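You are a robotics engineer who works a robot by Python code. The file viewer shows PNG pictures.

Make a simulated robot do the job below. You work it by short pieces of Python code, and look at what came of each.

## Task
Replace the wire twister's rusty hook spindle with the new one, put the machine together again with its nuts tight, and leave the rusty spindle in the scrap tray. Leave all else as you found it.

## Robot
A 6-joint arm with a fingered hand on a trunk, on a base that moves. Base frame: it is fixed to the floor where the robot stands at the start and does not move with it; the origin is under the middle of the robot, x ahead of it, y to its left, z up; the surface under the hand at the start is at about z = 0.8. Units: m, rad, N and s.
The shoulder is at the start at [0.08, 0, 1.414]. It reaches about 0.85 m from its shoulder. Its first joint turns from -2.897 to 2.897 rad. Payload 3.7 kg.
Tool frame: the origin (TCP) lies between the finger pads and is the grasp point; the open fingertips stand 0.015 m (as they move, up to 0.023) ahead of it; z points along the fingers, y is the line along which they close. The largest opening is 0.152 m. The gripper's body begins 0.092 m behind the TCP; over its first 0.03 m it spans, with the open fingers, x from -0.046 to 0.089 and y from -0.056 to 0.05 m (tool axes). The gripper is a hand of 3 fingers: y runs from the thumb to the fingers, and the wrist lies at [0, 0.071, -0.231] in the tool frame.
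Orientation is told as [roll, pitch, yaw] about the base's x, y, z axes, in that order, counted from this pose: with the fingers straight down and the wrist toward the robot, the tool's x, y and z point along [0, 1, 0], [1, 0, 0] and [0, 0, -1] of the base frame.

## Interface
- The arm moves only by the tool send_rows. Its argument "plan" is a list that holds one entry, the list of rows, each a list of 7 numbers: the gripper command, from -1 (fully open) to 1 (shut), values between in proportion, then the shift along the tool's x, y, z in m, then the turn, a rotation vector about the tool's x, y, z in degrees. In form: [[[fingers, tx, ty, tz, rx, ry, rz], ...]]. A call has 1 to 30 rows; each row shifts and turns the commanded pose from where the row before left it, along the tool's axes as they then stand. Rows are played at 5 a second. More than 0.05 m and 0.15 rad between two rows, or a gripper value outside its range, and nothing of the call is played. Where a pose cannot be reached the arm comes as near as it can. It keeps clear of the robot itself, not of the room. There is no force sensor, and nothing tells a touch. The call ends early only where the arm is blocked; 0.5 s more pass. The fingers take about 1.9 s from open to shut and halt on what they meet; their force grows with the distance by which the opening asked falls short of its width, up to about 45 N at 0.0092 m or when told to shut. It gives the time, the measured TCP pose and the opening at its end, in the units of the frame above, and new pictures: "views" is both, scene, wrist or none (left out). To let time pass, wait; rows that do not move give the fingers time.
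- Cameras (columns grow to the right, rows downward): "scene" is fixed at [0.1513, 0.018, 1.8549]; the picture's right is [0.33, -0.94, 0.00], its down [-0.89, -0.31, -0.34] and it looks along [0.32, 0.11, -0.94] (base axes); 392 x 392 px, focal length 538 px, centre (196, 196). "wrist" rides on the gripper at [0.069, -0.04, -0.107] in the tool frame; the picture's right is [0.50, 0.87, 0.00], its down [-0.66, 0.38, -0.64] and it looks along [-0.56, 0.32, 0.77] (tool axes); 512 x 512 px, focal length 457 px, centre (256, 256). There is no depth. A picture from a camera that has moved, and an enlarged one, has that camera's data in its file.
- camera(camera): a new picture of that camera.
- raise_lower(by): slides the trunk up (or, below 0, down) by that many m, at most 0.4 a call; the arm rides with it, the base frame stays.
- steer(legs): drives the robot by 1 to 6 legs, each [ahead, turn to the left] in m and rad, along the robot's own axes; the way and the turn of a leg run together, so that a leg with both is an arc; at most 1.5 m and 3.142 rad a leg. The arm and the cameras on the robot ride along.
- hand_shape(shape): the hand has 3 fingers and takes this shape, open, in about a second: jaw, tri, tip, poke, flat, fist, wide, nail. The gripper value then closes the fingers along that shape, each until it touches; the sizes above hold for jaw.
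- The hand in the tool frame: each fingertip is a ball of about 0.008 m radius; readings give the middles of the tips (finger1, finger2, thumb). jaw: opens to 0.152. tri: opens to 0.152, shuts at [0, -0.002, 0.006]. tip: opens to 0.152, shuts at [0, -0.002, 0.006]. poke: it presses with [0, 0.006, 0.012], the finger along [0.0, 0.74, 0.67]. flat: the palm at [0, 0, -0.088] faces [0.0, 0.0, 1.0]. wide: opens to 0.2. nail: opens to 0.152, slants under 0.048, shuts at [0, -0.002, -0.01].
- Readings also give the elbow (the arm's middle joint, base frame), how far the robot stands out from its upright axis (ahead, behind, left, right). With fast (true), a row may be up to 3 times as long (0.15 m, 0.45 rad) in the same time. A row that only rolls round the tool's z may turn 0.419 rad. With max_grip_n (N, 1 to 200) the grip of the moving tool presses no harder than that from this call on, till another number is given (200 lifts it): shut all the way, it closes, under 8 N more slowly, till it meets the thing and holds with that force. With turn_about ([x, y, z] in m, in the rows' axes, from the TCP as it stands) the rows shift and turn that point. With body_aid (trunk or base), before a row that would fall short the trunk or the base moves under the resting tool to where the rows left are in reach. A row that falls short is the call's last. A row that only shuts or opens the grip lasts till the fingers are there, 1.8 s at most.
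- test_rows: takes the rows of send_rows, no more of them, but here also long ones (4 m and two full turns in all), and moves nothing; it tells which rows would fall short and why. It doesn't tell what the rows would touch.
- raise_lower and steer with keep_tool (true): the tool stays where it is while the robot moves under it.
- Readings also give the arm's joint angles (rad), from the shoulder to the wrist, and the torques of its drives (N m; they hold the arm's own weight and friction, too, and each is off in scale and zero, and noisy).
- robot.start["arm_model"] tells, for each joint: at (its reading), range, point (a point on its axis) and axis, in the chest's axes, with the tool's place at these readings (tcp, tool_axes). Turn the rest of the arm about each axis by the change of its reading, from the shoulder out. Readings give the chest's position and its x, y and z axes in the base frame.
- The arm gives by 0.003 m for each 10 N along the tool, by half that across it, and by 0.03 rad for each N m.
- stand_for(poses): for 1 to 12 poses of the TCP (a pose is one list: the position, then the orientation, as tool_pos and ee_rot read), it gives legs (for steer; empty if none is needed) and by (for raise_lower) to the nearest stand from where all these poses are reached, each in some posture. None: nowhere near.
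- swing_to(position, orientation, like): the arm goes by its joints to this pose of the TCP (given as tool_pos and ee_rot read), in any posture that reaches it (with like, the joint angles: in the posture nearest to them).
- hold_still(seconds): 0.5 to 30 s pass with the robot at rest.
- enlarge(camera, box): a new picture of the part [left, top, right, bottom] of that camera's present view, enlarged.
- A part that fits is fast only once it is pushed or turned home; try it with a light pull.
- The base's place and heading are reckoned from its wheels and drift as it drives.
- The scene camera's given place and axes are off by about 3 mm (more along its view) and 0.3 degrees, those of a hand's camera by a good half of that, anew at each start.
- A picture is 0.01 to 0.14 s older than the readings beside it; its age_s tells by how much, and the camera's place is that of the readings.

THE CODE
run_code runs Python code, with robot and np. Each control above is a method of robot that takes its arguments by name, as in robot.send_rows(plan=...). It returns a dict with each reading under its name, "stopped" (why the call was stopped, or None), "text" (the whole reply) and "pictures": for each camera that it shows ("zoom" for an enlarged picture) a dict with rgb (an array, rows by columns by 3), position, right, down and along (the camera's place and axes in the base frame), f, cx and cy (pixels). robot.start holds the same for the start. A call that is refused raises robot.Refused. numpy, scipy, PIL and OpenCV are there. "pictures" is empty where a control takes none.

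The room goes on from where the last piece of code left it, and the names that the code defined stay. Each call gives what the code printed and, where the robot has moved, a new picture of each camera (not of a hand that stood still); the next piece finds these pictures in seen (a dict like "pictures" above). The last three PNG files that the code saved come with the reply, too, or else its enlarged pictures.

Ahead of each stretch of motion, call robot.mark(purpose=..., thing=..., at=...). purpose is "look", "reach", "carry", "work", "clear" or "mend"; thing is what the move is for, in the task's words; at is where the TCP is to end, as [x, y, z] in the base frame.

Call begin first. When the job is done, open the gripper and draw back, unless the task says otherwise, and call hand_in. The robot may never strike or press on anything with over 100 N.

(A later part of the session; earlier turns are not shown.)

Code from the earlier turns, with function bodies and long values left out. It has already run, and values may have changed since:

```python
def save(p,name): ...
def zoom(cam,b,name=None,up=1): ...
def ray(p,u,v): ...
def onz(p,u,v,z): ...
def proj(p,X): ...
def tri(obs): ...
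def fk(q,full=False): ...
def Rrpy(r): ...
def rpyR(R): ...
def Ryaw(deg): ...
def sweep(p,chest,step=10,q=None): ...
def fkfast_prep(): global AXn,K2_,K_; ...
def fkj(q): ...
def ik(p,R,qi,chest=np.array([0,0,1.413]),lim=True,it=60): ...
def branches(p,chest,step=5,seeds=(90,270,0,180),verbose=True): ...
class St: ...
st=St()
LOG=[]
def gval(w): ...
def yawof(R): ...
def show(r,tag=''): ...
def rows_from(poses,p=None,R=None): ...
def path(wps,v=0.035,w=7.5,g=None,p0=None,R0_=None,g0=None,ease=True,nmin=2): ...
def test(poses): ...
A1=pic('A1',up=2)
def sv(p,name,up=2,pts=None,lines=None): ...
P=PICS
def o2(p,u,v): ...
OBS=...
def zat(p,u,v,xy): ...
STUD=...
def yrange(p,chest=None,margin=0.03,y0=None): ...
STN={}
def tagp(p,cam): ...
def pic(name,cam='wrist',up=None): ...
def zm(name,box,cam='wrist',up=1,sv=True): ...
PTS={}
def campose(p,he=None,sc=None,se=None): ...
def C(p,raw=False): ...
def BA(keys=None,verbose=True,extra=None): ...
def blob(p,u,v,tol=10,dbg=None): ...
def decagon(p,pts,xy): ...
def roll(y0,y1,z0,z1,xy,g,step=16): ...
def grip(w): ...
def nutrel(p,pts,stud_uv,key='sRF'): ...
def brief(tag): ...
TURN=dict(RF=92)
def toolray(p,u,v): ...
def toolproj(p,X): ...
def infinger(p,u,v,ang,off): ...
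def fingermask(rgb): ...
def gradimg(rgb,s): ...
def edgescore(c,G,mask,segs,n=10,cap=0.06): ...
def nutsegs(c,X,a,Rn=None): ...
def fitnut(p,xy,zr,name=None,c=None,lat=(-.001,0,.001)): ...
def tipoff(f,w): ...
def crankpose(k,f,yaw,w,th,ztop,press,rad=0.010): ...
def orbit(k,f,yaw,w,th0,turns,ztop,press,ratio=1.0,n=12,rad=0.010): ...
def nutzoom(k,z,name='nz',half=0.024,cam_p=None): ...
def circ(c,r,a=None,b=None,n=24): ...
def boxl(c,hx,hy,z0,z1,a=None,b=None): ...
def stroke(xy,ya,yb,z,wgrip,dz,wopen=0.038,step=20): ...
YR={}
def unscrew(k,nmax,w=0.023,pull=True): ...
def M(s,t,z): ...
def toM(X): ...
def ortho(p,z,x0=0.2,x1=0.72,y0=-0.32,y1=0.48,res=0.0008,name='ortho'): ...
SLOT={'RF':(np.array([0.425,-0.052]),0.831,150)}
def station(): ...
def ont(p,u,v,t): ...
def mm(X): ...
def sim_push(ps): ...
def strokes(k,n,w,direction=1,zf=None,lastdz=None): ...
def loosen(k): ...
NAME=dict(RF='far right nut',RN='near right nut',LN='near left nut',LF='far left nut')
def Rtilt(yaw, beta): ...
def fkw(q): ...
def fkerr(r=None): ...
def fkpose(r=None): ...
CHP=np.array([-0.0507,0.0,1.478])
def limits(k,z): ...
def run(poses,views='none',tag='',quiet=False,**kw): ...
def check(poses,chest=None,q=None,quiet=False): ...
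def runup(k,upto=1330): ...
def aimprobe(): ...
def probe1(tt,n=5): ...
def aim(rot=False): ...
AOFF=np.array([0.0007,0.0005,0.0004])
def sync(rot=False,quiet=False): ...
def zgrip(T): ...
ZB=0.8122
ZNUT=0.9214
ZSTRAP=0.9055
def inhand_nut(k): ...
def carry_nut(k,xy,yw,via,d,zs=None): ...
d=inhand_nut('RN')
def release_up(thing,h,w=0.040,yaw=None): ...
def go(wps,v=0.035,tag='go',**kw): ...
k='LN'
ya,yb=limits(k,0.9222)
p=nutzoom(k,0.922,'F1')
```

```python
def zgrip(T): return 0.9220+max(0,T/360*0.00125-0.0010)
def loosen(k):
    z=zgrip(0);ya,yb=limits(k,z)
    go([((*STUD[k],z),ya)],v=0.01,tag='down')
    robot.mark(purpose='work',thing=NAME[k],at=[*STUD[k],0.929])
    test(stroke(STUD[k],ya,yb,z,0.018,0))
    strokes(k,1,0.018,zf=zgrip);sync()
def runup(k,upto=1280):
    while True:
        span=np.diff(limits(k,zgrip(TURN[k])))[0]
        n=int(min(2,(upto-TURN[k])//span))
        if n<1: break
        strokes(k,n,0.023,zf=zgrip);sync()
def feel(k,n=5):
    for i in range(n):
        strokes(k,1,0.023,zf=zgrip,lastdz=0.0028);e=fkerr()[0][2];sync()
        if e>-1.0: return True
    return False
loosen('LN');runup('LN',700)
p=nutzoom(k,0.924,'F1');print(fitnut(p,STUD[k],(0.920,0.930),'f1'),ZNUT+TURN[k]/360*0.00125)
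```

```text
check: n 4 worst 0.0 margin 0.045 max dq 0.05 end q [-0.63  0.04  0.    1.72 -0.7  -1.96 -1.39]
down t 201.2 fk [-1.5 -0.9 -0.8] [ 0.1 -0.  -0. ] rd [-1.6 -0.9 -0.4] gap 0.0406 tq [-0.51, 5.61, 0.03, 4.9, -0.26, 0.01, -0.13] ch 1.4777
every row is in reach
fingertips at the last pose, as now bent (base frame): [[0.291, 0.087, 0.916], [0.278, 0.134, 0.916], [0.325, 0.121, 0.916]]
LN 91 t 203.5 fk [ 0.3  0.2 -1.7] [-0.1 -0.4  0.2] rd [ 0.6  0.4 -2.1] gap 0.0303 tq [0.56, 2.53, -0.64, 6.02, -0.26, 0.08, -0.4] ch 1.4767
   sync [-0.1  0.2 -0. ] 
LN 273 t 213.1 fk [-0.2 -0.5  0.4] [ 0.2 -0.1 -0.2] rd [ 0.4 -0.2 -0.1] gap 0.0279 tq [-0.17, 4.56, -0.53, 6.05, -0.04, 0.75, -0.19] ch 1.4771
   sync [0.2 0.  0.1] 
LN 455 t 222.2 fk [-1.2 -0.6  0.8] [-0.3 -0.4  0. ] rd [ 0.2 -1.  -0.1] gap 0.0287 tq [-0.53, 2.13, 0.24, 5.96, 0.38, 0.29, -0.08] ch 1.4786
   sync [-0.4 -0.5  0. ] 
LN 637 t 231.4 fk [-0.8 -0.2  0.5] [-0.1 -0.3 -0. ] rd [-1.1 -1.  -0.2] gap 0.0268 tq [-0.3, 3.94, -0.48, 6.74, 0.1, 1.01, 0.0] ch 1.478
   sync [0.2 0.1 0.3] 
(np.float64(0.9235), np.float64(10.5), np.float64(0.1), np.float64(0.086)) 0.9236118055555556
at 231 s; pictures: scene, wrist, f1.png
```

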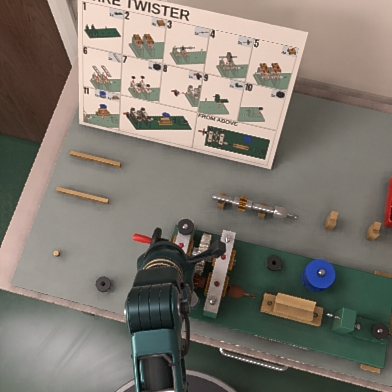

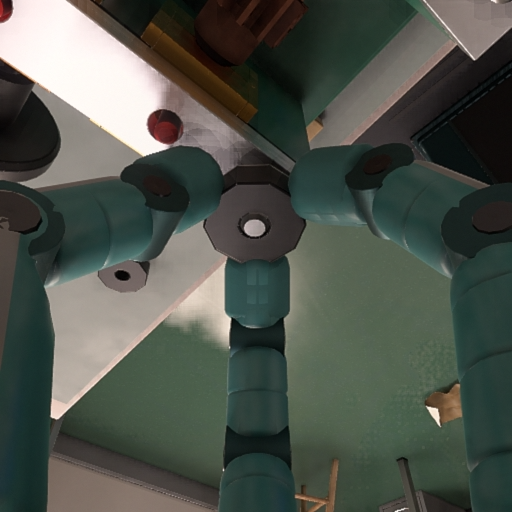

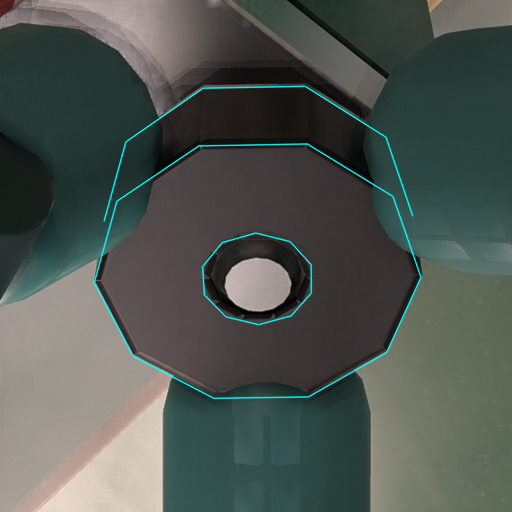

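```python
runup('LN',1370);print(feel('LN'))
d=inhand_nut('LN')
```

```text
LN 818 t 240.5 fk [-1.  -0.2  0.7] [-0.3 -0.2  0.3] rd [-1.  -1.9 -0.3] gap 0.0267 tq [-0.95, 5.15, -0.2, 7.09, 0.77, 1.18, 0.11] ch 1.478
   sync [ 0.  -0.   0.2] 
LN 998 t 250.2 fk [-0.4  0.4  1.3] [-0.1 -0.3  0.3] rd [-0.9 -0.1 -0.4] gap 0.0274 tq [-0.76, 5.12, -0.6, 6.36, 0.69, 1.21, 0.21] ch 1.478
   sync [0.  0.2 0.3] 
LN 1178 t 259.5 fk [-0.7 -0.   1.4] [-0.1 -0.2  0.1] rd [-0.6 -1.   0.5] gap 0.0296 tq [-1.61, 4.73, -0.59, 6.02, 0.5, 0.64, 0.12] ch 1.478
   sync [-0.2  0.1  0.1] 
LN 1358 t 268.6 fk [-1.5  0.   0.8] [-0.1 -0.2  0.2] rd [-0.5 -1.2  0.1] gap 0.0282 tq [-0.03, 5.06, -0.68, 6.48, 0.68, 1.17, 0.14] ch 1.478
   sync [ 0.2 -0.1  0.3] 
LN 1448 t 273.6 fk [-2.1 -0.9 -1.4] [-0.2 -0.  -0.2] rd [ 0.4 -1.6 -2.7] gap 0.0278 tq [-1.37, 5.14, -0.15, 7.74, 0.31, 1.11, 0.05] ch 1.4783
   sync [-0. -0. -0.] 
LN 1538 t 279.3 fk [-1.4 -0.4  1.7] [-0.2 -0.1 -0. ] rd [-0.5 -1.4  1.6] gap 0.0279 tq [-0.09, 2.46, 0.22, 4.98, 0.18, 0.45, -0.07] ch 1.477
   sync [-0.4  0.2  0.7] 
True
nut top above TCP mm 0.6 (np.float64(0.9308), np.float64(11.6), np.float64(0.1), np.float64(0.072))
at 279 s; pictures: scene, wrist, f1.png
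```

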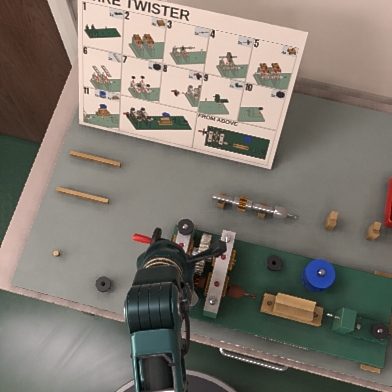

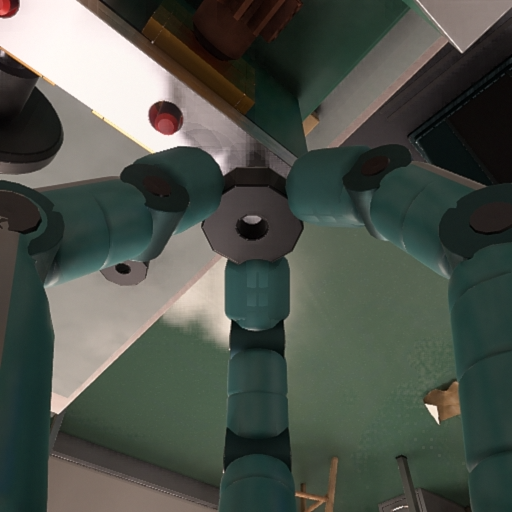

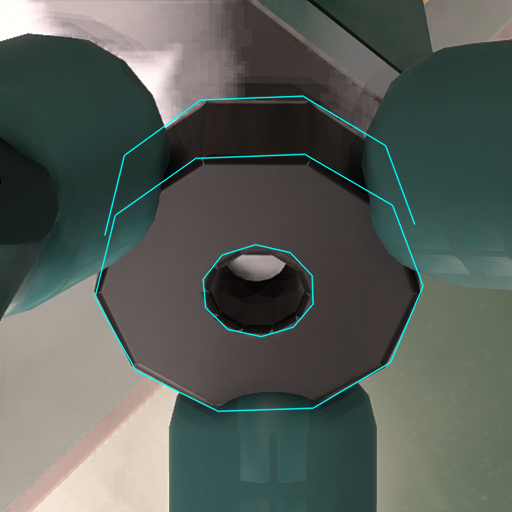

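```python
carry_nut('LN',(0.278,0.308),205,[((0.292,0.19,0.955),200),((0.281,0.285,0.91),204)],d)
release_up(NAME['LN'],0.05,yaw=190)
k='LF';TURN[k]=0;ya,yb=limits(k,0.9220);print(ya,yb)
robot.mark(purpose='reach',thing=NAME[k],at=[*STUD[k],0.922])
go([((0.31,0.26,0.945),160),((0.40,0.145,0.96),108),((*STUD[k],0.944),ya+9)])
sync(True)
p=nutzoom(k,0.922,'F1');print(fitnut(p,STUD[k],(0.918,0.927),'f1'))
```

```text
check: n 15 worst 0.0 margin 0.05 max dq 0.16 end q [-0.98  0.15  0.    1.22 -0.48 -0.8  -2.35]
place t 282.8 fk [-0.6  1.1  1.7] [ 0.3 -0.2  0.1] rd [-0.7 -0.1  1.5] gap 0.0282 tq [-0.39, 6.6, -0.62, 3.2, -0.07, 0.46, -0.08] ch 1.477
80 190
  check: n 15 worst 0.0 margin 0.042 max dq 0.13 end q [-0.47  0.41  0.    1.27 -0.66 -1.97 -1.26]
go t 288.3 fk [-2.4 -0.4 -0.5] [-0.1  0.1 -0.1] rd [-2.2  0.1 -0.3] gap 0.0405 tq [-0.22, 12.32, -0.68, 3.61, -0.38, 0.06, -0.1] ch 1.4785
   sync [ 0.6 -0.4 -0.1] [ 0.02 -0.01  0.04]
(np.float64(0.9188), np.float64(5.1), np.float64(0.4), np.float64(0.131))
at 288 s; pictures: scene, wrist, f1.png
```

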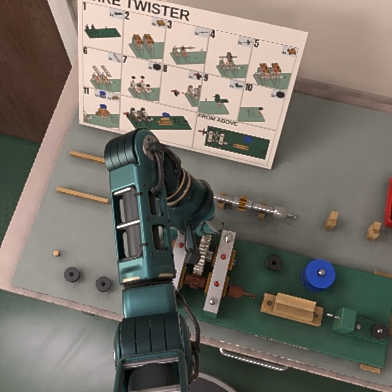

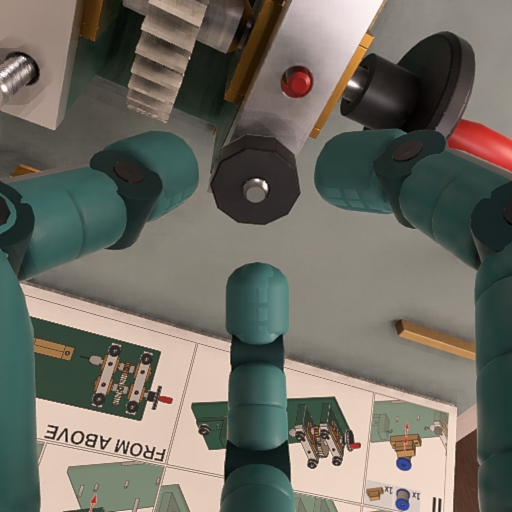

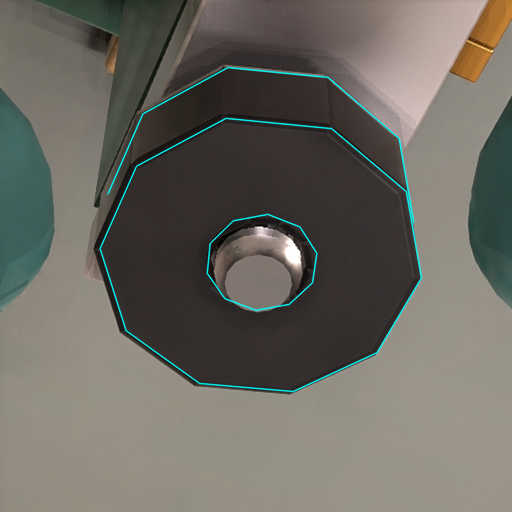

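```python
loosen('LF');runup('LF',1400);print(feel('LF'))
d=inhand_nut('LF')
```

```text
check: n 4 worst 0.0 margin 0.043 max dq 0.07 end q [-0.45  0.45  0.    1.12 -0.6  -1.96 -1.07]
down t 289.4 fk [-2.8 -0.1 -0.6] [-0.2  0.1 -0. ] rd [-1.3 -1.  -0.6] gap 0.0405 tq [0.16, 12.09, -0.35, 4.52, -0.21, -0.32, -0.15] ch 1.4785
every row is in reach
fingertips at the last pose, as now bent (base frame): [[0.404, 0.098, 0.916], [0.396, 0.146, 0.916], [0.442, 0.129, 0.916]]
LF 110 t 291.9 fk [-0.5 -2.6 -1.8] [-0.5 -0.3  0.2] rd [ 0.7 -2.9 -3.3] gap 0.0293 tq [-1.69, 8.65, -0.32, 6.08, 1.17, 0.65, 0.27] ch 1.4775
   sync [-0.3  0.3 -0.2] 
LF 330 t 300.8 fk [-2.5 -0.5 -0.5] [-0.1 -0.  -0.2] rd [-2.3 -0.5 -0.5] gap 0.0347 tq [-0.86, 10.2, -0.21, 6.03, -0.32, 1.63, -0.06] ch 1.4783
   sync [ 0.  -0.2  0.4] 
LF 549 t 309.0 fk [-3.3 -0.2 -0.8] [ 0.2  0.2 -0.4] rd [-3.8 -1.9 -1.9] gap 0.0354 tq [0.48, 10.25, 0.2, 6.7, -0.41, 1.49, -0.23] ch 1.4767
   sync [-0.1 -0.1  0.3] 
LF 767 t 316.6 fk [-3.1 -0.7 -0.8] [-0.1 -0.1  0. ] rd [-2.9 -1.9 -0.5] gap 0.0351 tq [0.52, 10.75, -0.21, 7.0, -0.41, 1.74, -0.23] ch 1.4767
   sync [-0.3  0.1  0.1] 
LF 985 t 324.2 fk [-2.9  0.3  3.6] [0.2 0.4 0.3] rd [-4.9 -2.8  5. ] gap 0.0332 tq [1.42, 9.54, -0.03, 4.23, -0.45, 2.15, -0.22] ch 1.4791
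   sync [ 0.8 -0.3  0.4] 
LF 1202 t 333.9 fk [-2.2 -0.6 -1.3] [-0.2 -0.1  0.1] rd [-1.7 -0.4 -1.7] gap 0.0287 tq [-1.08, 8.99, -0.53, 6.27, 0.45, 0.63, 0.15] ch 1.4779
   sync [0.  0.1 0.3] 
LF 1310 t 338.9 fk [-0.2  0.2 -0.4] [-0.3 -0.4  0.1] rd [ 0.3 -0.4 -2. ] gap 0.0273 tq [-0.2, 8.28, -0.93, 5.64, 0.11, 0.34, -0.06] ch 1.4775
   sync [-0.3  0.3  0.1] 
LF 1418 t 344.0 fk [-1.5 -1.2 -2. ] [-0.5 -0.2  0.4] rd [ 0.4 -2.3 -3.4] gap 0.0276 tq [-0.48, 10.21, -0.49, 6.69, 0.16, 0.66, -0.15] ch 1.4776
   sync [ 0.  -0.2  0.2] 
LF 1526 t 348.9 fk [-1.7 -0.8 -2. ] [-0.1  0.1  0.2] rd [-1.  -2.  -3.7] gap 0.0282 tq [0.28, 9.44, -0.76, 6.79, 0.0, 1.2, -0.21] ch 1.4778
   sync [-0.1  0.3 -0. ] 
LF 1634 t 354.0 fk [-0.9 -0.9 -2.2] [-0.2 -0.   0.4] rd [ 1.5 -1.2 -3.3] gap 0.0293 tq [0.41, 8.66, -0.18, 6.69, -0.13, 0.51, -0.22] ch 1.4775
   sync [-0.   0.   0.5] 
LF 1741 t 359.0 fk [-0.3 -1.  -2.3] [-0.2 -0.3  0. ] rd [ 1.9 -1.6 -3.4] gap 0.0269 tq [-0.8, 10.12, 0.39, 7.02, 0.13, 0.67, -0.09] ch 1.4775
   sync [ 0.5 -0.2 -0.3] 
LF 1848 t 364.0 fk [-2.3 -1.  -2.4] [-0.  -0.   0.2] rd [-1.2 -1.9 -3. ] gap 0.0288 tq [-0.42, 9.55, -0.19, 6.97, 0.42, 1.08, -0.05] ch 1.4777
   sync [-0.4  0.1 -0. ] 
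False
nut top above TCP mm -1.4 (np.float64(0.9263), np.float64(27.5), np.float64(0.8), np.float64(0.075))
at 364 s; pictures: scene, wrist, f1.png
```

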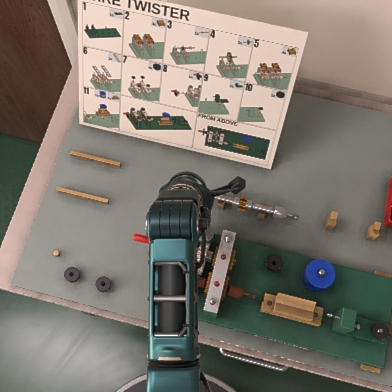

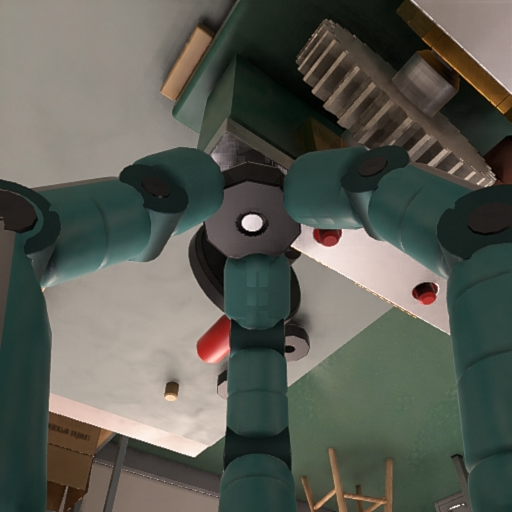

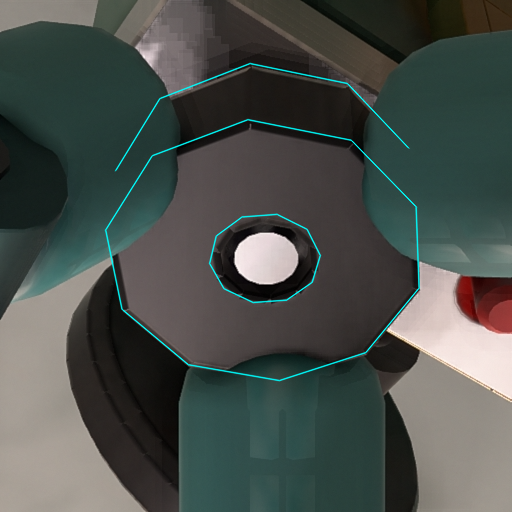

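```python
TURN['LF']=930
def runup(k,upto=1280):
    while True:
        span=np.diff(limits(k,zgrip(TURN[k])))[0]
        n=int(min(2,(upto-TURN[k])//span))
        if n<1: break
        strokes(k,n,0.023,zf=zgrip);sync()
        if st.r['finger_gap']>0.031: raise RuntimeError('no grip')
robot.mark(purpose='work',thing=NAME['LF'],at=[*STUD['LF'],0.929])
runup('LF',1400)
p=nutzoom(k,0.926,'F1');print(fitnut(p,STUD[k],(0.922,0.932),'f2'),ZNUT+TURN[k]/360*0.00125)
print(feel('LF',3))
d=inhand_nut('LF')
```

```text
LF 1147 t 373.4 fk [-0.8  0.5  0. ] [-0.2 -0.2  0.1] rd [-0.5 -1.8 -2.2] gap 0.0284 tq [-0.82, 9.39, -0.48, 6.42, 0.74, 1.24, 0.17] ch 1.4775
   sync [ 0.1 -0.4 -0.1] 
LF 1363 t 382.7 fk [0.3 0.  1.6] [-0.1 -0.4  0.3] rd [ 0.7 -0.5  1.3] gap 0.0263 tq [-1.02, 8.02, -0.68, 4.22, 0.57, 0.43, 0.1] ch 1.4775
   sync [-0.1  0.3  0.5] 
(np.float64(0.9304), np.float64(29.1), np.float64(1.4), np.float64(0.062)) 0.9261326388888889
LF 1471 t 388.0 fk [-1.2  1.6  1. ] [-0.2 -0.3  0.1] rd [-1.7 -0.   0.4] gap 0.0284 tq [0.15, 7.72, -0.47, 5.52, 0.12, 0.7, -0.1] ch 1.4764
   sync [ 0.3 -0.2  0.7] 
True
nut top above TCP mm 3.3 (np.float64(0.9326), np.float64(23.8), np.float64(-0.7), np.float64(0.072))
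at 388 s; pictures: scene, wrist, f2.png, f1.png
```

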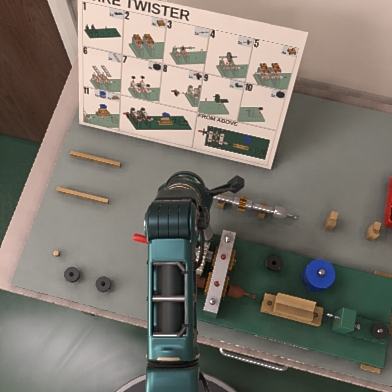

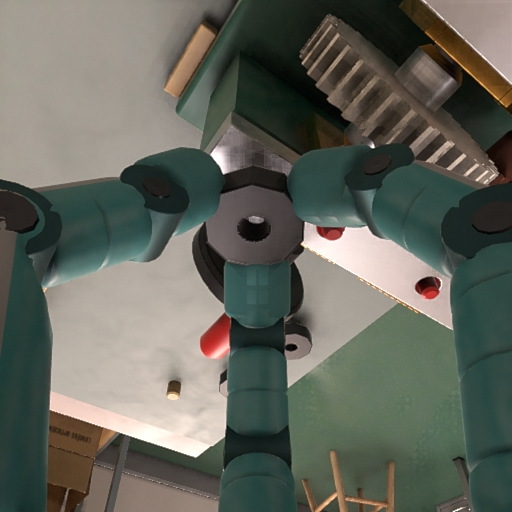

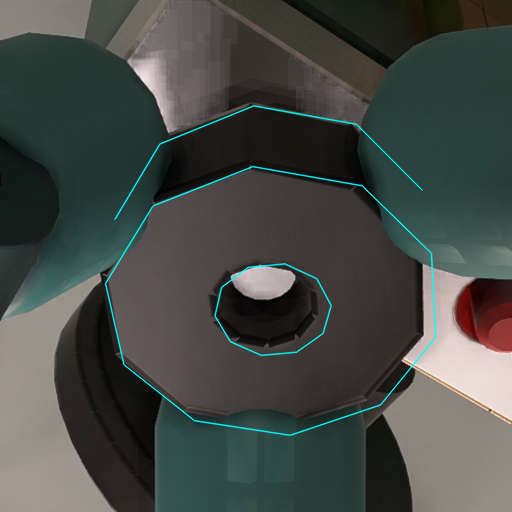

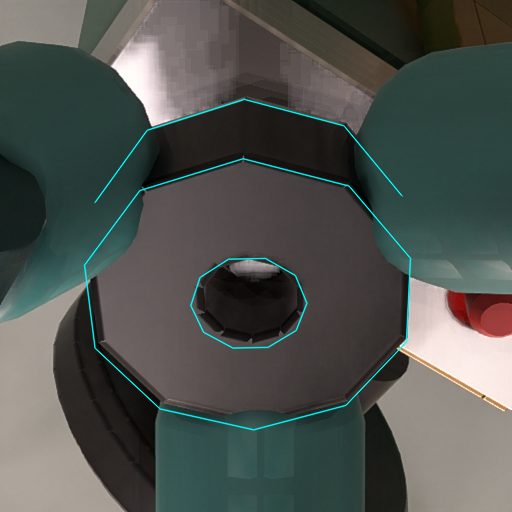

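```python
carry_nut('LF',(0.342,0.282),195,[((0.39,0.19,0.962),192),((0.35,0.272,0.935),195)],0.002)
zm('SM2',[125,195,265,335],'scene',up=2)
```

```text
check: n 15 worst 0.0 margin 0.033 max dq 0.16 end q [-0.82  0.24  0.    1.09 -0.51 -0.77 -2.31]
place t 391.5 fk [-0.4  2.6  1.5] [ 0.3 -0.2  0.2] rd [-0.6  1.   0.6] gap 0.0287 tq [-0.36, 7.32, -0.38, 3.4, 0.05, 0.37, -0.1] ch 1.4783
at 392 s; pictures: scene, wrist, SM2.png
```

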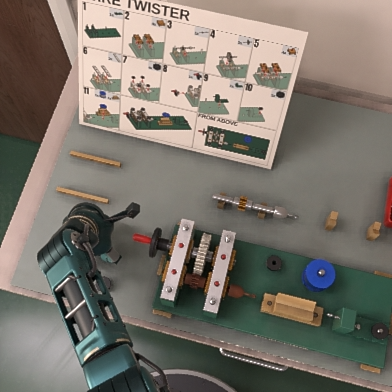

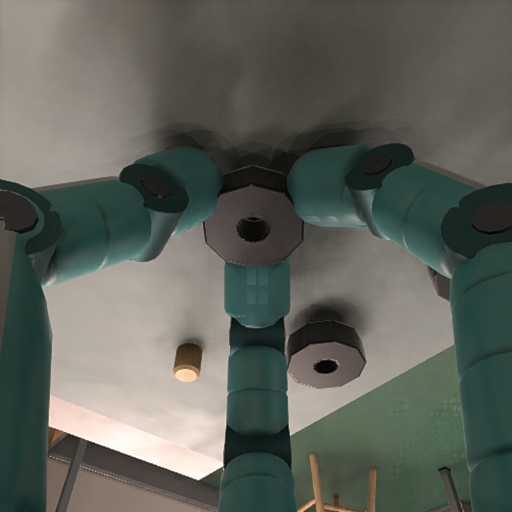

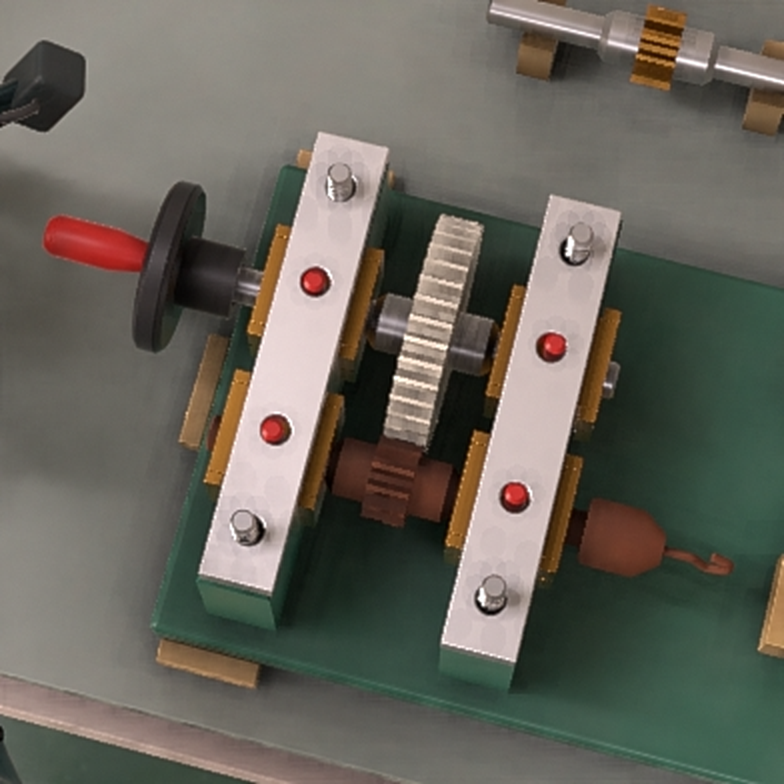

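```python
for tag,rr,p,R,g in LOG:
    if tag in('stLF','stLN','down'):
        T=np.array(rr['fingertips'])*1000
        print(tag,round(p[2],4),'ask',round(0.076*(1-g),4),'gap',rr['finger_gap'],'rho',np.hypot(T[:,0],T[:,1]).round(1),'ang',np.degrees(np.arctan2(T[:,1],T[:,0])).round(0),'z',T[:,2].round(1))
for b in (0,3,6):
  for s0 in (0,-0.015):
    print(b,s0,[ (lambda q,e:(round(q[5],2),round(e,4)))(*ik(M(s0,0.08,z),Rtilt(94.8,b),[-.5,.2,0,1.6,-.7,-1.9,-1.4],CHP,lim=False)) for z in (0.91,0.925,0.942)])
```

```text
down 0.923 ask 0.04 gap 0.0408 rho [27.5 28.2 27.3] ang [ 31. 152. -91.] z [6.6 6.3 6. ]
down 0.922 ask 0.04 gap 0.0406 rho [28.  27.5 27.3] ang [ 29. 149. -90.] z [6.5 5.9 5.7]
stLN 0.9223 ask 0.018 gap 0.0303 rho [19.8 18.5 18.4] ang [ 31. 148. -89.] z [4.  4.5 2.2]
stLN 0.9223 ask 0.023 gap 0.0279 rho [20.3 20.7 18.6] ang [ 31. 150. -90.] z [5.  4.5 5.4]
stLN 0.9226 ask 0.023 gap 0.0287 rho [18.  19.5 20. ] ang [ 30. 151. -91.] z [4.  3.6 4.8]
stLN 0.9232 ask 0.023 gap 0.0268 rho [19.4 20.3 20. ] ang [ 29. 148. -91.] z [4.6 5.3 4.8]
stLN 0.9238 ask 0.023 gap 0.0267 rho [17.7 20.3 20. ] ang [ 28. 148. -91.] z [5.1 5.3 4.8]
stLN 0.9245 ask 0.023 gap 0.0274 rho [18.3 20.3 20. ] ang [ 28. 148. -91.] z [3.7 5.3 4.8]
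stLN 0.9251 ask 0.023 gap 0.0296 rho [18.3 18.2 19.5] ang [ 28. 151. -89.] z [3.7 5.  4.2]
stLN 0.9257 ask 0.023 gap 0.0282 rho [18.  19.6 20.3] ang [ 31. 148. -90.] z [4.9 4.5 5.6]
stLN 0.9285 ask 0.023 gap 0.0278 rho [19.  18.7 20.3] ang [ 31. 152. -90.] z [3.1 4.9 5.6]
stLN 0.9288 ask 0.023 gap 0.0279 rho [18.1 19.  20.3] ang [ 29. 149. -90.] z [4.7 5.6 5.6]
down 0.922 ask 0.04 gap 0.0405 rho [27.9 28.4 27.6] ang [ 30. 150. -89.] z [6.1 6.3 5.9]
stLF 0.9224 ask 0.018 gap 0.0293 rho [16.9 20.5 16.8] ang [ 28. 148. -90.] z [2.8 3.9 3.3]
stLF 0.9223 ask 0.023 gap 0.0347 rho [17.5 17.3 20.6] ang [ 31. 151. -90.] z [2.2 3.  3.1]
stLF 0.9224 ask 0.023 gap 0.0347 rho [17.5 17.3 20.6] ang [ 31. 151. -90.] z [2.2 3.  3.1]
stLF 0.9229 ask 0.023 gap 0.0353 rho [16.1 17.1 20.6] ang [ 28. 155. -90.] z [2.1 3.2 3.1]
stLF 0.9229 ask 0.023 gap 0.0354 rho [16.1 17.7 21.3] ang [ 28. 149. -91.] z [2.1 3.3 1.9]
stLF 0.9237 ask 0.023 gap 0.0351 rho [16.1 16.7 22.4] ang [ 28. 154. -90.] z [2.1 2.6 3.5]
stLF 0.9244 ask 0.023 gap 0.0332 rho [13.6 14.  18.4] ang [ 35. 148. -91.] z [1.3 2.7 0.6]
stLF 0.9252 ask 0.023 gap 0.0287 rho [17.9 18.6 19.6] ang [ 31. 150. -90.] z [4.4 4.5 4.8]
stLF 0.9255 ask 0.023 gap 0.0273 rho [20.1 19.4 19.2] ang [ 32. 150. -91.] z [5.2 4.8 5.2]
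stLF 0.9283 ask 0.023 gap 0.0276 rho [18.4 19.4 19.2] ang [ 31. 150. -91.] z [4.9 4.8 5.2]
stLF 0.9287 ask 0.023 gap 0.0282 rho [18.4 19.4 20.4] ang [ 31. 150. -88.] z [4.9 4.8 5. ]
stLF 0.9291 ask 0.023 gap 0.0293 rho [18.7 19.4 19.5] ang [ 30. 150. -90.] z [4.8 4.8 4.1]
stLF 0.9295 ask 0.023 gap 0.0269 rho [20.  21.5 17.9] ang [ 31. 150. -90.] z [5.4 4.6 4.8]
stLF 0.9298 ask 0.023 gap 0.0288 rho [17.3 20.2 20. ] ang [ 30. 150. -89.] z [3.5 4.6 5. ]
stLF 0.925 ask 0.023 gap 0.0284 rho [19.  20.2 19.3] ang [ 31. 150. -92.] z [3.9 4.6 4.6]
stLF 0.9257 ask 0.023 gap 0.0263 rho [20.1 20.6 19.3] ang [ 29. 151. -92.] z [4.4 5.  4.6]
stLF 0.9285 ask 0.023 gap 0.0284 rho [18.4 19.  19.8] ang [ 29. 150. -91.] z [4.7 5.  4.9]
0 0 [(np.float64(-1.92), np.float64(0.0)), (np.float64(-1.97), np.float64(0.0)), (np.float64(-2.02), np.float64(0.0))]
0 -0.015 [(np.float64(-1.95), np.float64(0.0)), (np.float64(-1.99), np.float64(0.0)), (np.float64(-2.04), np.float64(0.0))]
3 0 [(np.float64(-1.9), np.float64(0.0)), (np.float64(-1.95), np.float64(0.0)), (np.float64(-2.0), np.float64(0.0))]
3 -0.015 [(np.float64(-1.93), np.float64(0.0)), (np.float64(-1.97), np.float64(0.0)), (np.float64(-2.02), np.float64(0.0))]
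6 0 [(np.float64(-1.89), np.float64(0.0)), (np.float64(-1.93), np.float64(0.0)), (np.float64(-1.99), np.float64(0.0))]
6 -0.015 [(np.float64(-1.91), np.float64(0.0)), (np.float64(-1.95), np.float64(0.0)), (np.float64(-2.01), np.float64(0.0))]
at 392 s; pictures: none, as the robot has not moved
```

```python
zm('T0',[90,110,270,290],up=2)
robot.mark(purpose='clear',thing=NAME['LF'],at=list(st.p+[0,0,0.05]))
run([(st.p+[0,0,0.0006],st.R,gval(0.042))],tag='open');brief('open')
zm('T1',[90,110,270,290],up=2)
```

```text
open t 393.8 pos [0.3404 0.2834 0.8265] rpy [  -0.1   -0.1 -164.9] err mm [-1.6  1.4 -0.1] rot [0.1 0.1 0.1] gap 0.0383 stop None chest 1.477
   tips [[17.4, 9.4, 2.9], [-17.4, 10.1, 3.7], [0.0, -23.3, 3.9]] q [-0.826, 0.237, 0.0, 1.089, -0.508, -0.773, -2.313] tq [-0.21, 8.97, -0.4, 4.34, -0.16, 0.39, -0.15]
open t 393.8 fk [-0.8  1.8  0.1] [ 0.2 -0.   0.2] rd [-1.6  1.4 -0.1] gap 0.0383 tq [-0.21, 8.97, -0.4, 4.34, -0.16, 0.39, -0.15] ch 1.477
at 394 s; pictures: scene, wrist, T0.png, T1.png
```

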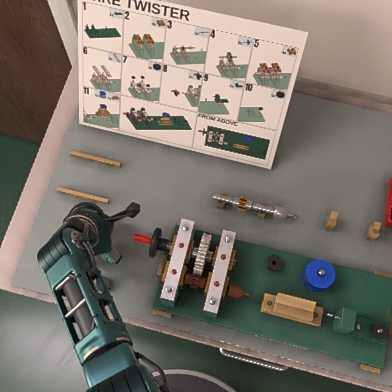

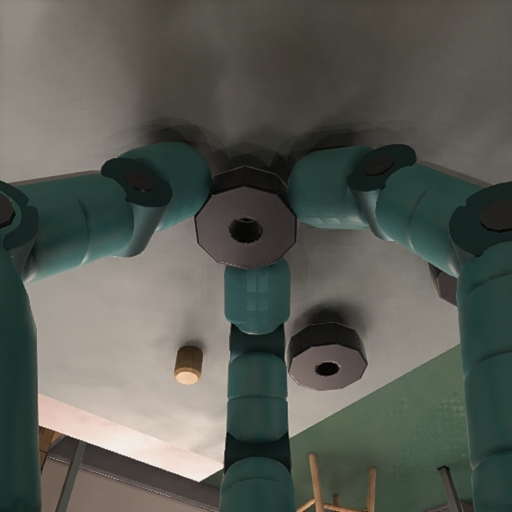

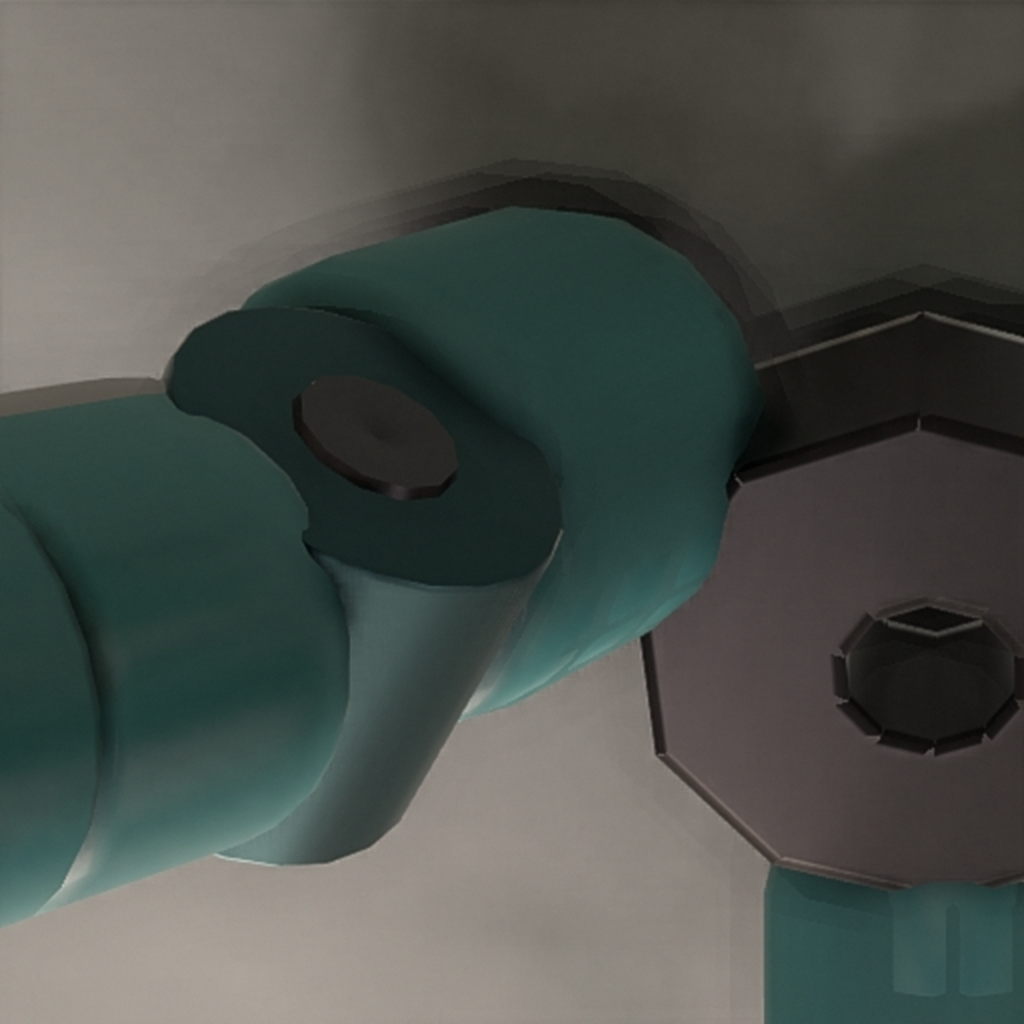

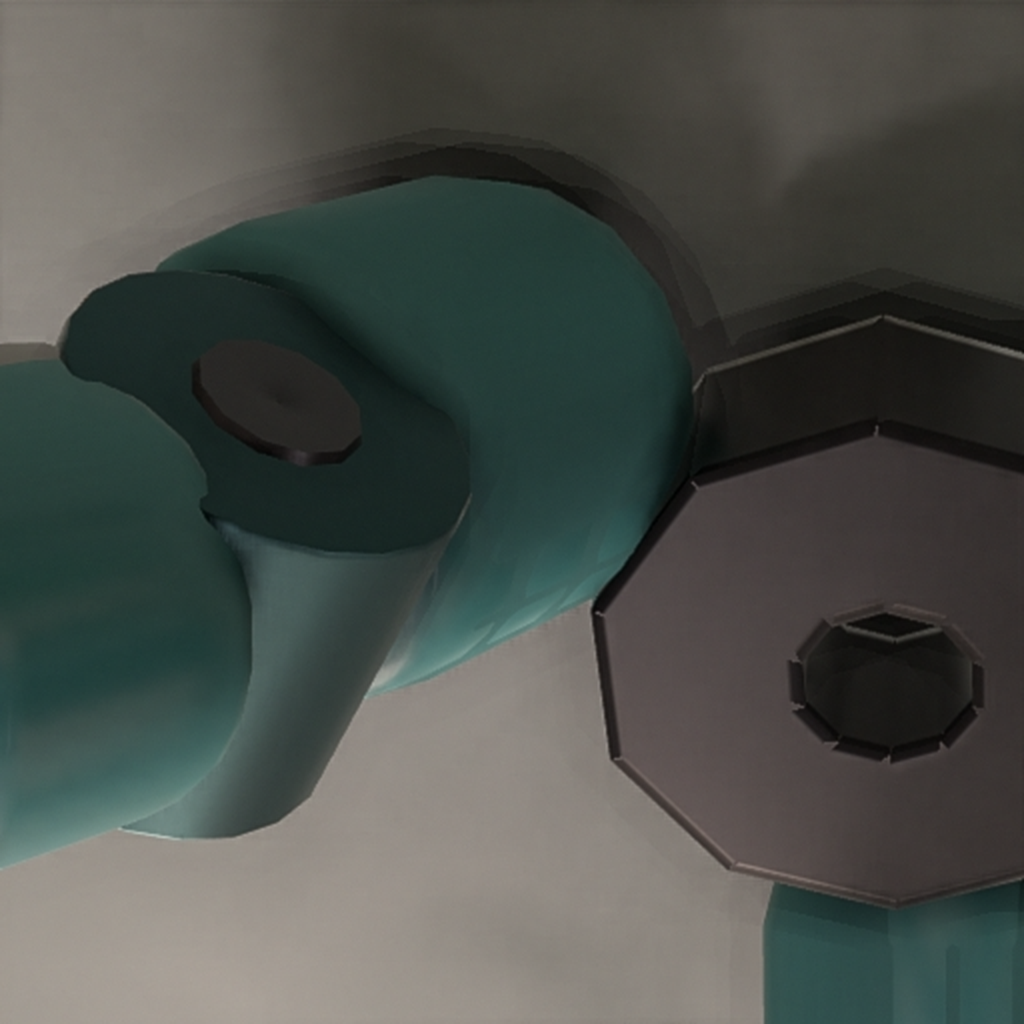

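```python
ps=[(st.p+[0,0,z],st.R,st.g) for z in (0.002,0.004,0.006,0.012,0.03)]
ps+=path([((0.345,0.27,0.92),185),((0.35,0.21,0.965),168)],p0=ps[-1][0])
check(ps);run(ps,tag='clear',quiet=True);brief('up')
robot.mark(purpose='reach',thing='left strap',at=list(M(0,0.08,0.91)))
r=robot.hand_shape(shape='nail');st.r=r;st.g=-1.0;LOG.append(('shape',{k:v for k,v in r.items() if k not in('pictures','text')},st.p.copy(),st.R.copy(),st.g));print(r['text'])
sync(True)
go([(M(-0.01,0.10,0.965),154.8,gval(0.040))]);show(st.r)
pic('G1',up=2)
```

```text
check: n 11 worst 0.0 margin 0.548 max dq 0.14 end q [-0.73  0.13  0.    1.77 -0.55 -1.46 -2.27]
up t 396.6 fk [-0.5 -0.4  0.8] [ 0.1 -0.1  0.3] rd [ 1.1 -1.4  0.3] gap 0.0418 tq [-0.39, 8.22, -0.18, 4.55, -0.43, 0.38, -0.19] ch 1.477
time: 397.5
tool_pos: [0.3511, 0.2086, 0.9653]
ee_rot: [0.0, 0.0, 2.937]
finger_gap: 0.1449
shape: nail
fingertips: [[0.0724, 0.0416, 0.0076], [-0.0721, 0.0418, 0.0068], [0.0004, -0.084, 0.0071]]
joint angles: [-0.728, 0.126, 0.0, 1.78, -0.546, -1.457, -2.274]
joint torques: [0.14, 7.78, -0.89, 4.83, -0.45, 0.45, -0.09]
elbow: [0.0884, 0.049, 1.1429]
trunk travel left (down, up): [-0.838, 0.002]
robot x, y, heading: [-0.0516, -0.0043, -0.003]
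stands out: [0.495, 0.268, 0.304, 0.304]
chest position: [-0.05, 0.0011, 1.477]
chest axes: [[1.0, -0.001, 0.0], [0.001, 1.0, 0.0], [0.0, 0.0, 1.0]]
   sync [0.1 0.4 1. ] [-0.01 -0.    0.05]
  check: n 4 worst 0.0 margin 0.483 max dq 0.05 end q [-0.59  0.03  0.    1.89 -0.58 -1.52 -2.21]
go t 399.0 fk [-0.4 -0.5  0. ] [-0.1  0.1  0.1] rd [ 0.5 -0.5 -0.7] gap 0.0817 tq [0.13, 6.26, -0.5, 4.27, -0.39, 0.4, -0.12] ch 1.477
 t 399.0 pos [0.3459 0.1378 0.9643] rpy [  0.2  -0.1 154.9] err mm [ 0.5 -0.5 -0.7] rot [-0.2  0.2  0.1] gap 0.0817 stop None chest 1.477
   tips [[37.2, 22.0, 3.6], [-37.5, 22.0, 4.4], [0.0, -53.8, 6.5]] q [-0.588, 0.03, 0.0, 1.894, -0.583, -1.525, -2.21] tq [0.13, 6.26, -0.5, 4.27, -0.39, 0.4, -0.12]
at 400 s; pictures: scene, wrist, G1.png
```

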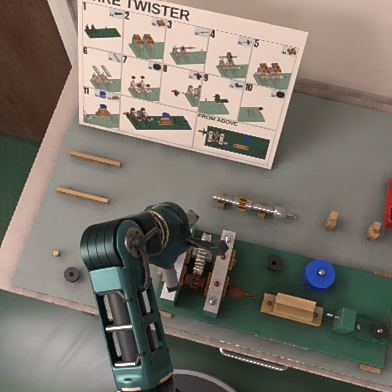

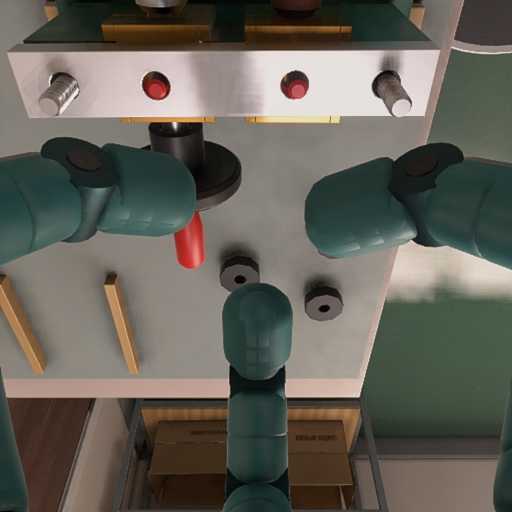

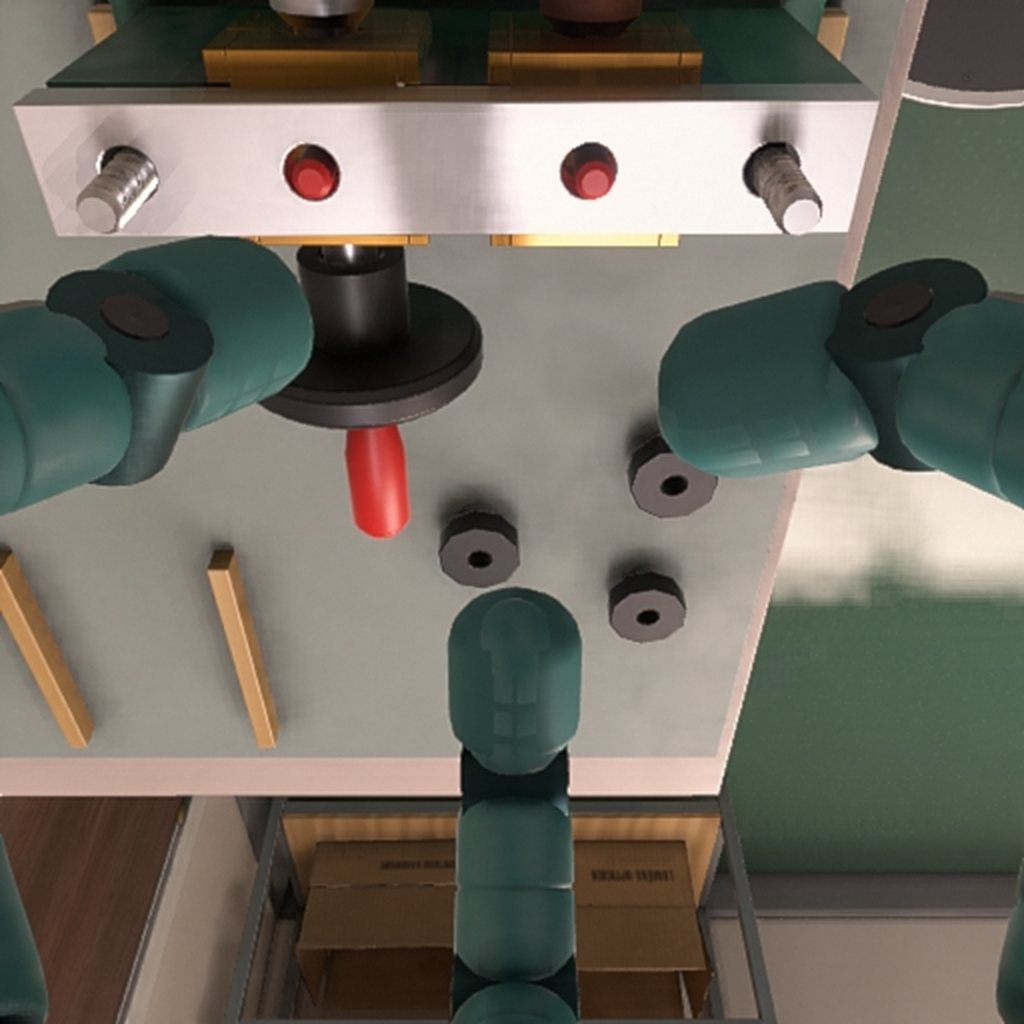

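```python
T=(probe1([0,0,0])-(st.p-AOFF))@st.R;print((T*1000).round(1),np.hypot(T[:,0],T[:,1])*1000)
zm('T2',[300,100,500,300],up=2);zm('T3',[10,80,210,280],up=2)
```

```text
[[ 18.4  10.  -12.8]
 [-17.6  10.  -12.8]
 [  0.3 -27.   -5.8]] [20.9719 20.2407 27.0181]
at 400 s; pictures: scene, wrist, T2.png, T3.png
```

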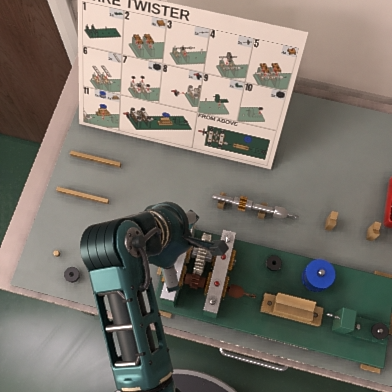

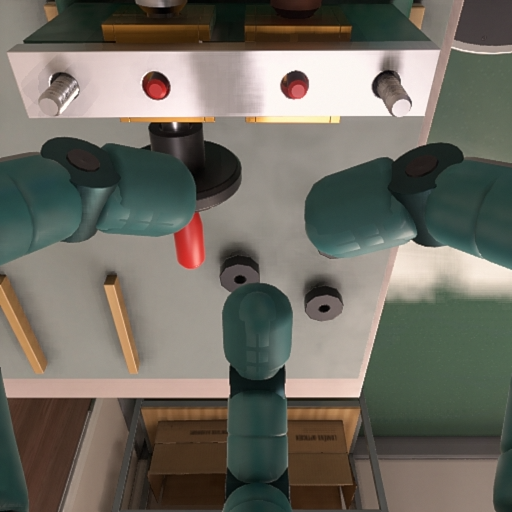

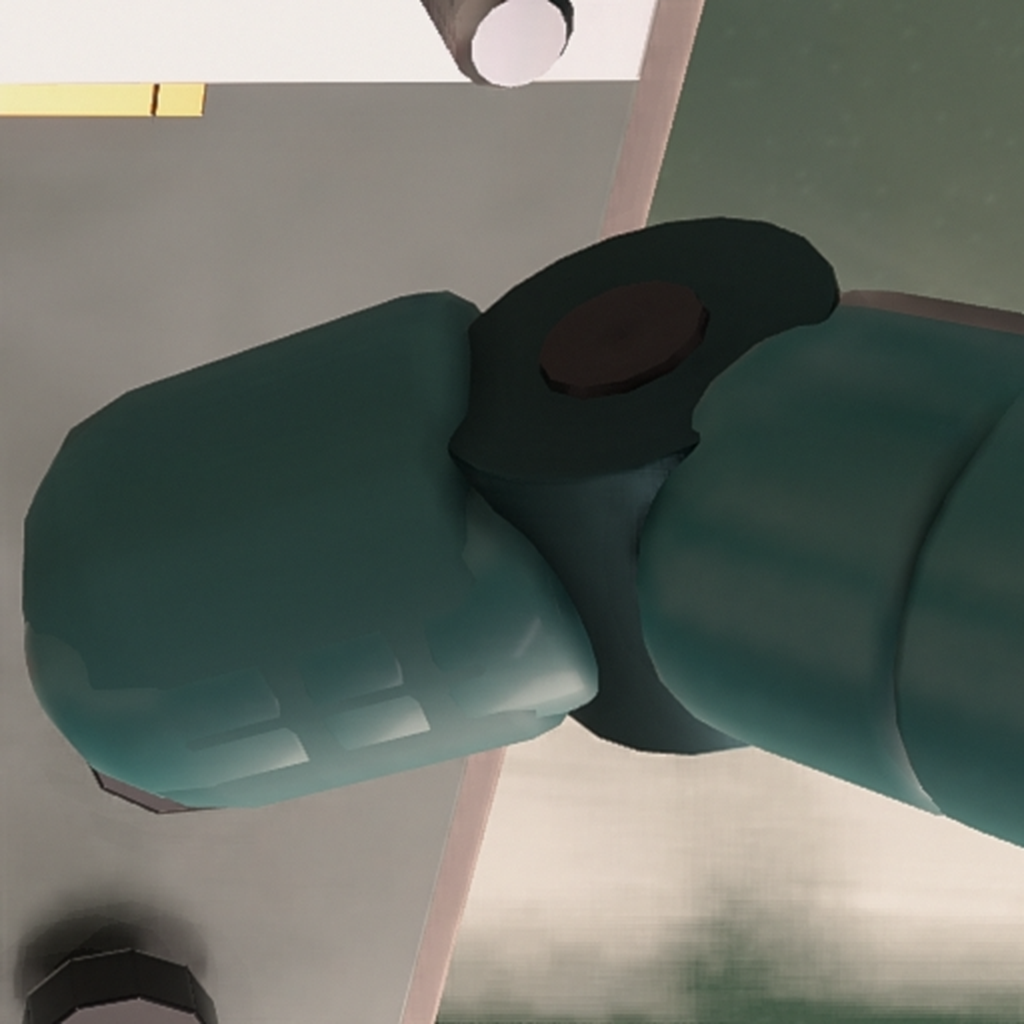

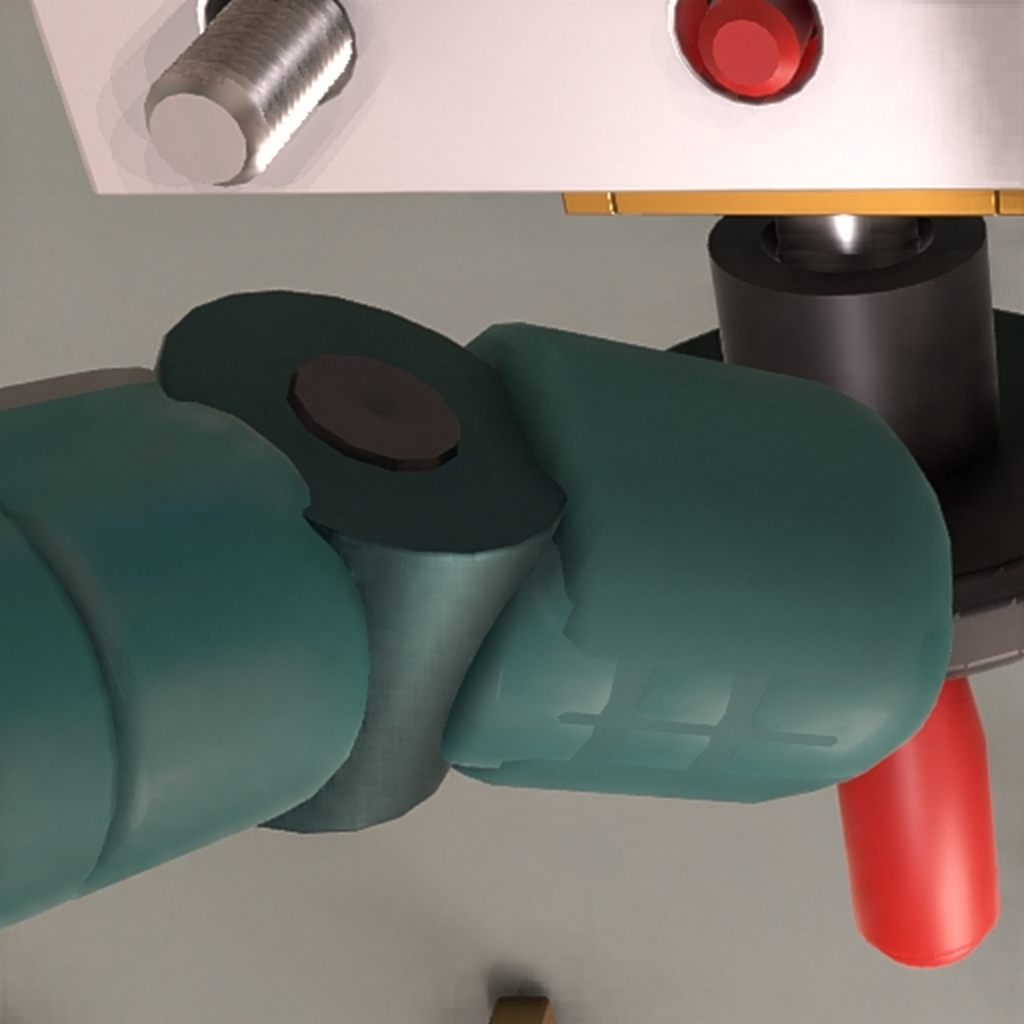

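```python
def regpic(p,obs):
    """shift the camera so that known points are seen where they are (least squares, z weakly held)"""
    c=C(p);A=[np.array([[0,0,1.0]])*1.0];b=[np.zeros(1)]
    for X,u,v in obs:
        o,d=ray(c,u,v);Mx=np.eye(3)-np.outer(d,d);A.append(Mx);b.append(Mx@(X-o))
    t=np.linalg.lstsq(np.vstack(A),np.concatenate(b),rcond=None)[0];c['position']=c['position']+t
    print('camera shift mm',(t*1000).round(1));return c
c=regpic(P['G1'],[(PTS['sLF'],96.5/2,214/2),(PTS['sLN'],802/2,216/2)])
print('strap corners',[mm(onz(c,u/2,v/2,ZSTRAP)) for u,v in [(16,104),(877,100),(850,233),(57,236)]])
for nm,(u,v) in dict(LF=(480,558),RN=(674,484),LN=(647,616)).items(): print(nm,onz(c,u/2,v/2,ZB+0.0158))
print('handle',mm(tri([(c,380/2,522/2),(C(P['SM2']),52/2,232/2)])[0]))
print('gear faces',[mm(onz(C(P['SM2']),u/2,v/2,0.917)) for u,v in [(406,340),(443,348)]])
print('wheel',[mm(onz(C(P['SM2']),u/2,v/2,0.909)) for u,v in [(143,262),(163,266)]])
```

```text
camera shift mm [-0.1  0.4 -0. ]
strap corners [array([ 75.5,  68.6, 905.5]), array([-73.1,  67.4, 905.5]), array([-74.2,  91.2, 905.5]), array([ 76. ,  92.4, 905.5])]
LF [0.3439 0.2859 0.828 ]
RN [0.2805 0.2459 0.828 ]
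LN [0.2779 0.3106 0.828 ]
handle [ 21.9 168.9 899.2]
gear faces [array([ 11.7,  46.1, 917. ]), array([ 12.1,  34.1, 917. ])]
wheel [array([ 17. , 135.6, 909. ]), array([ 17.3, 128.9, 909. ])]
at 400 s; pictures: none, as the robot has not moved
```

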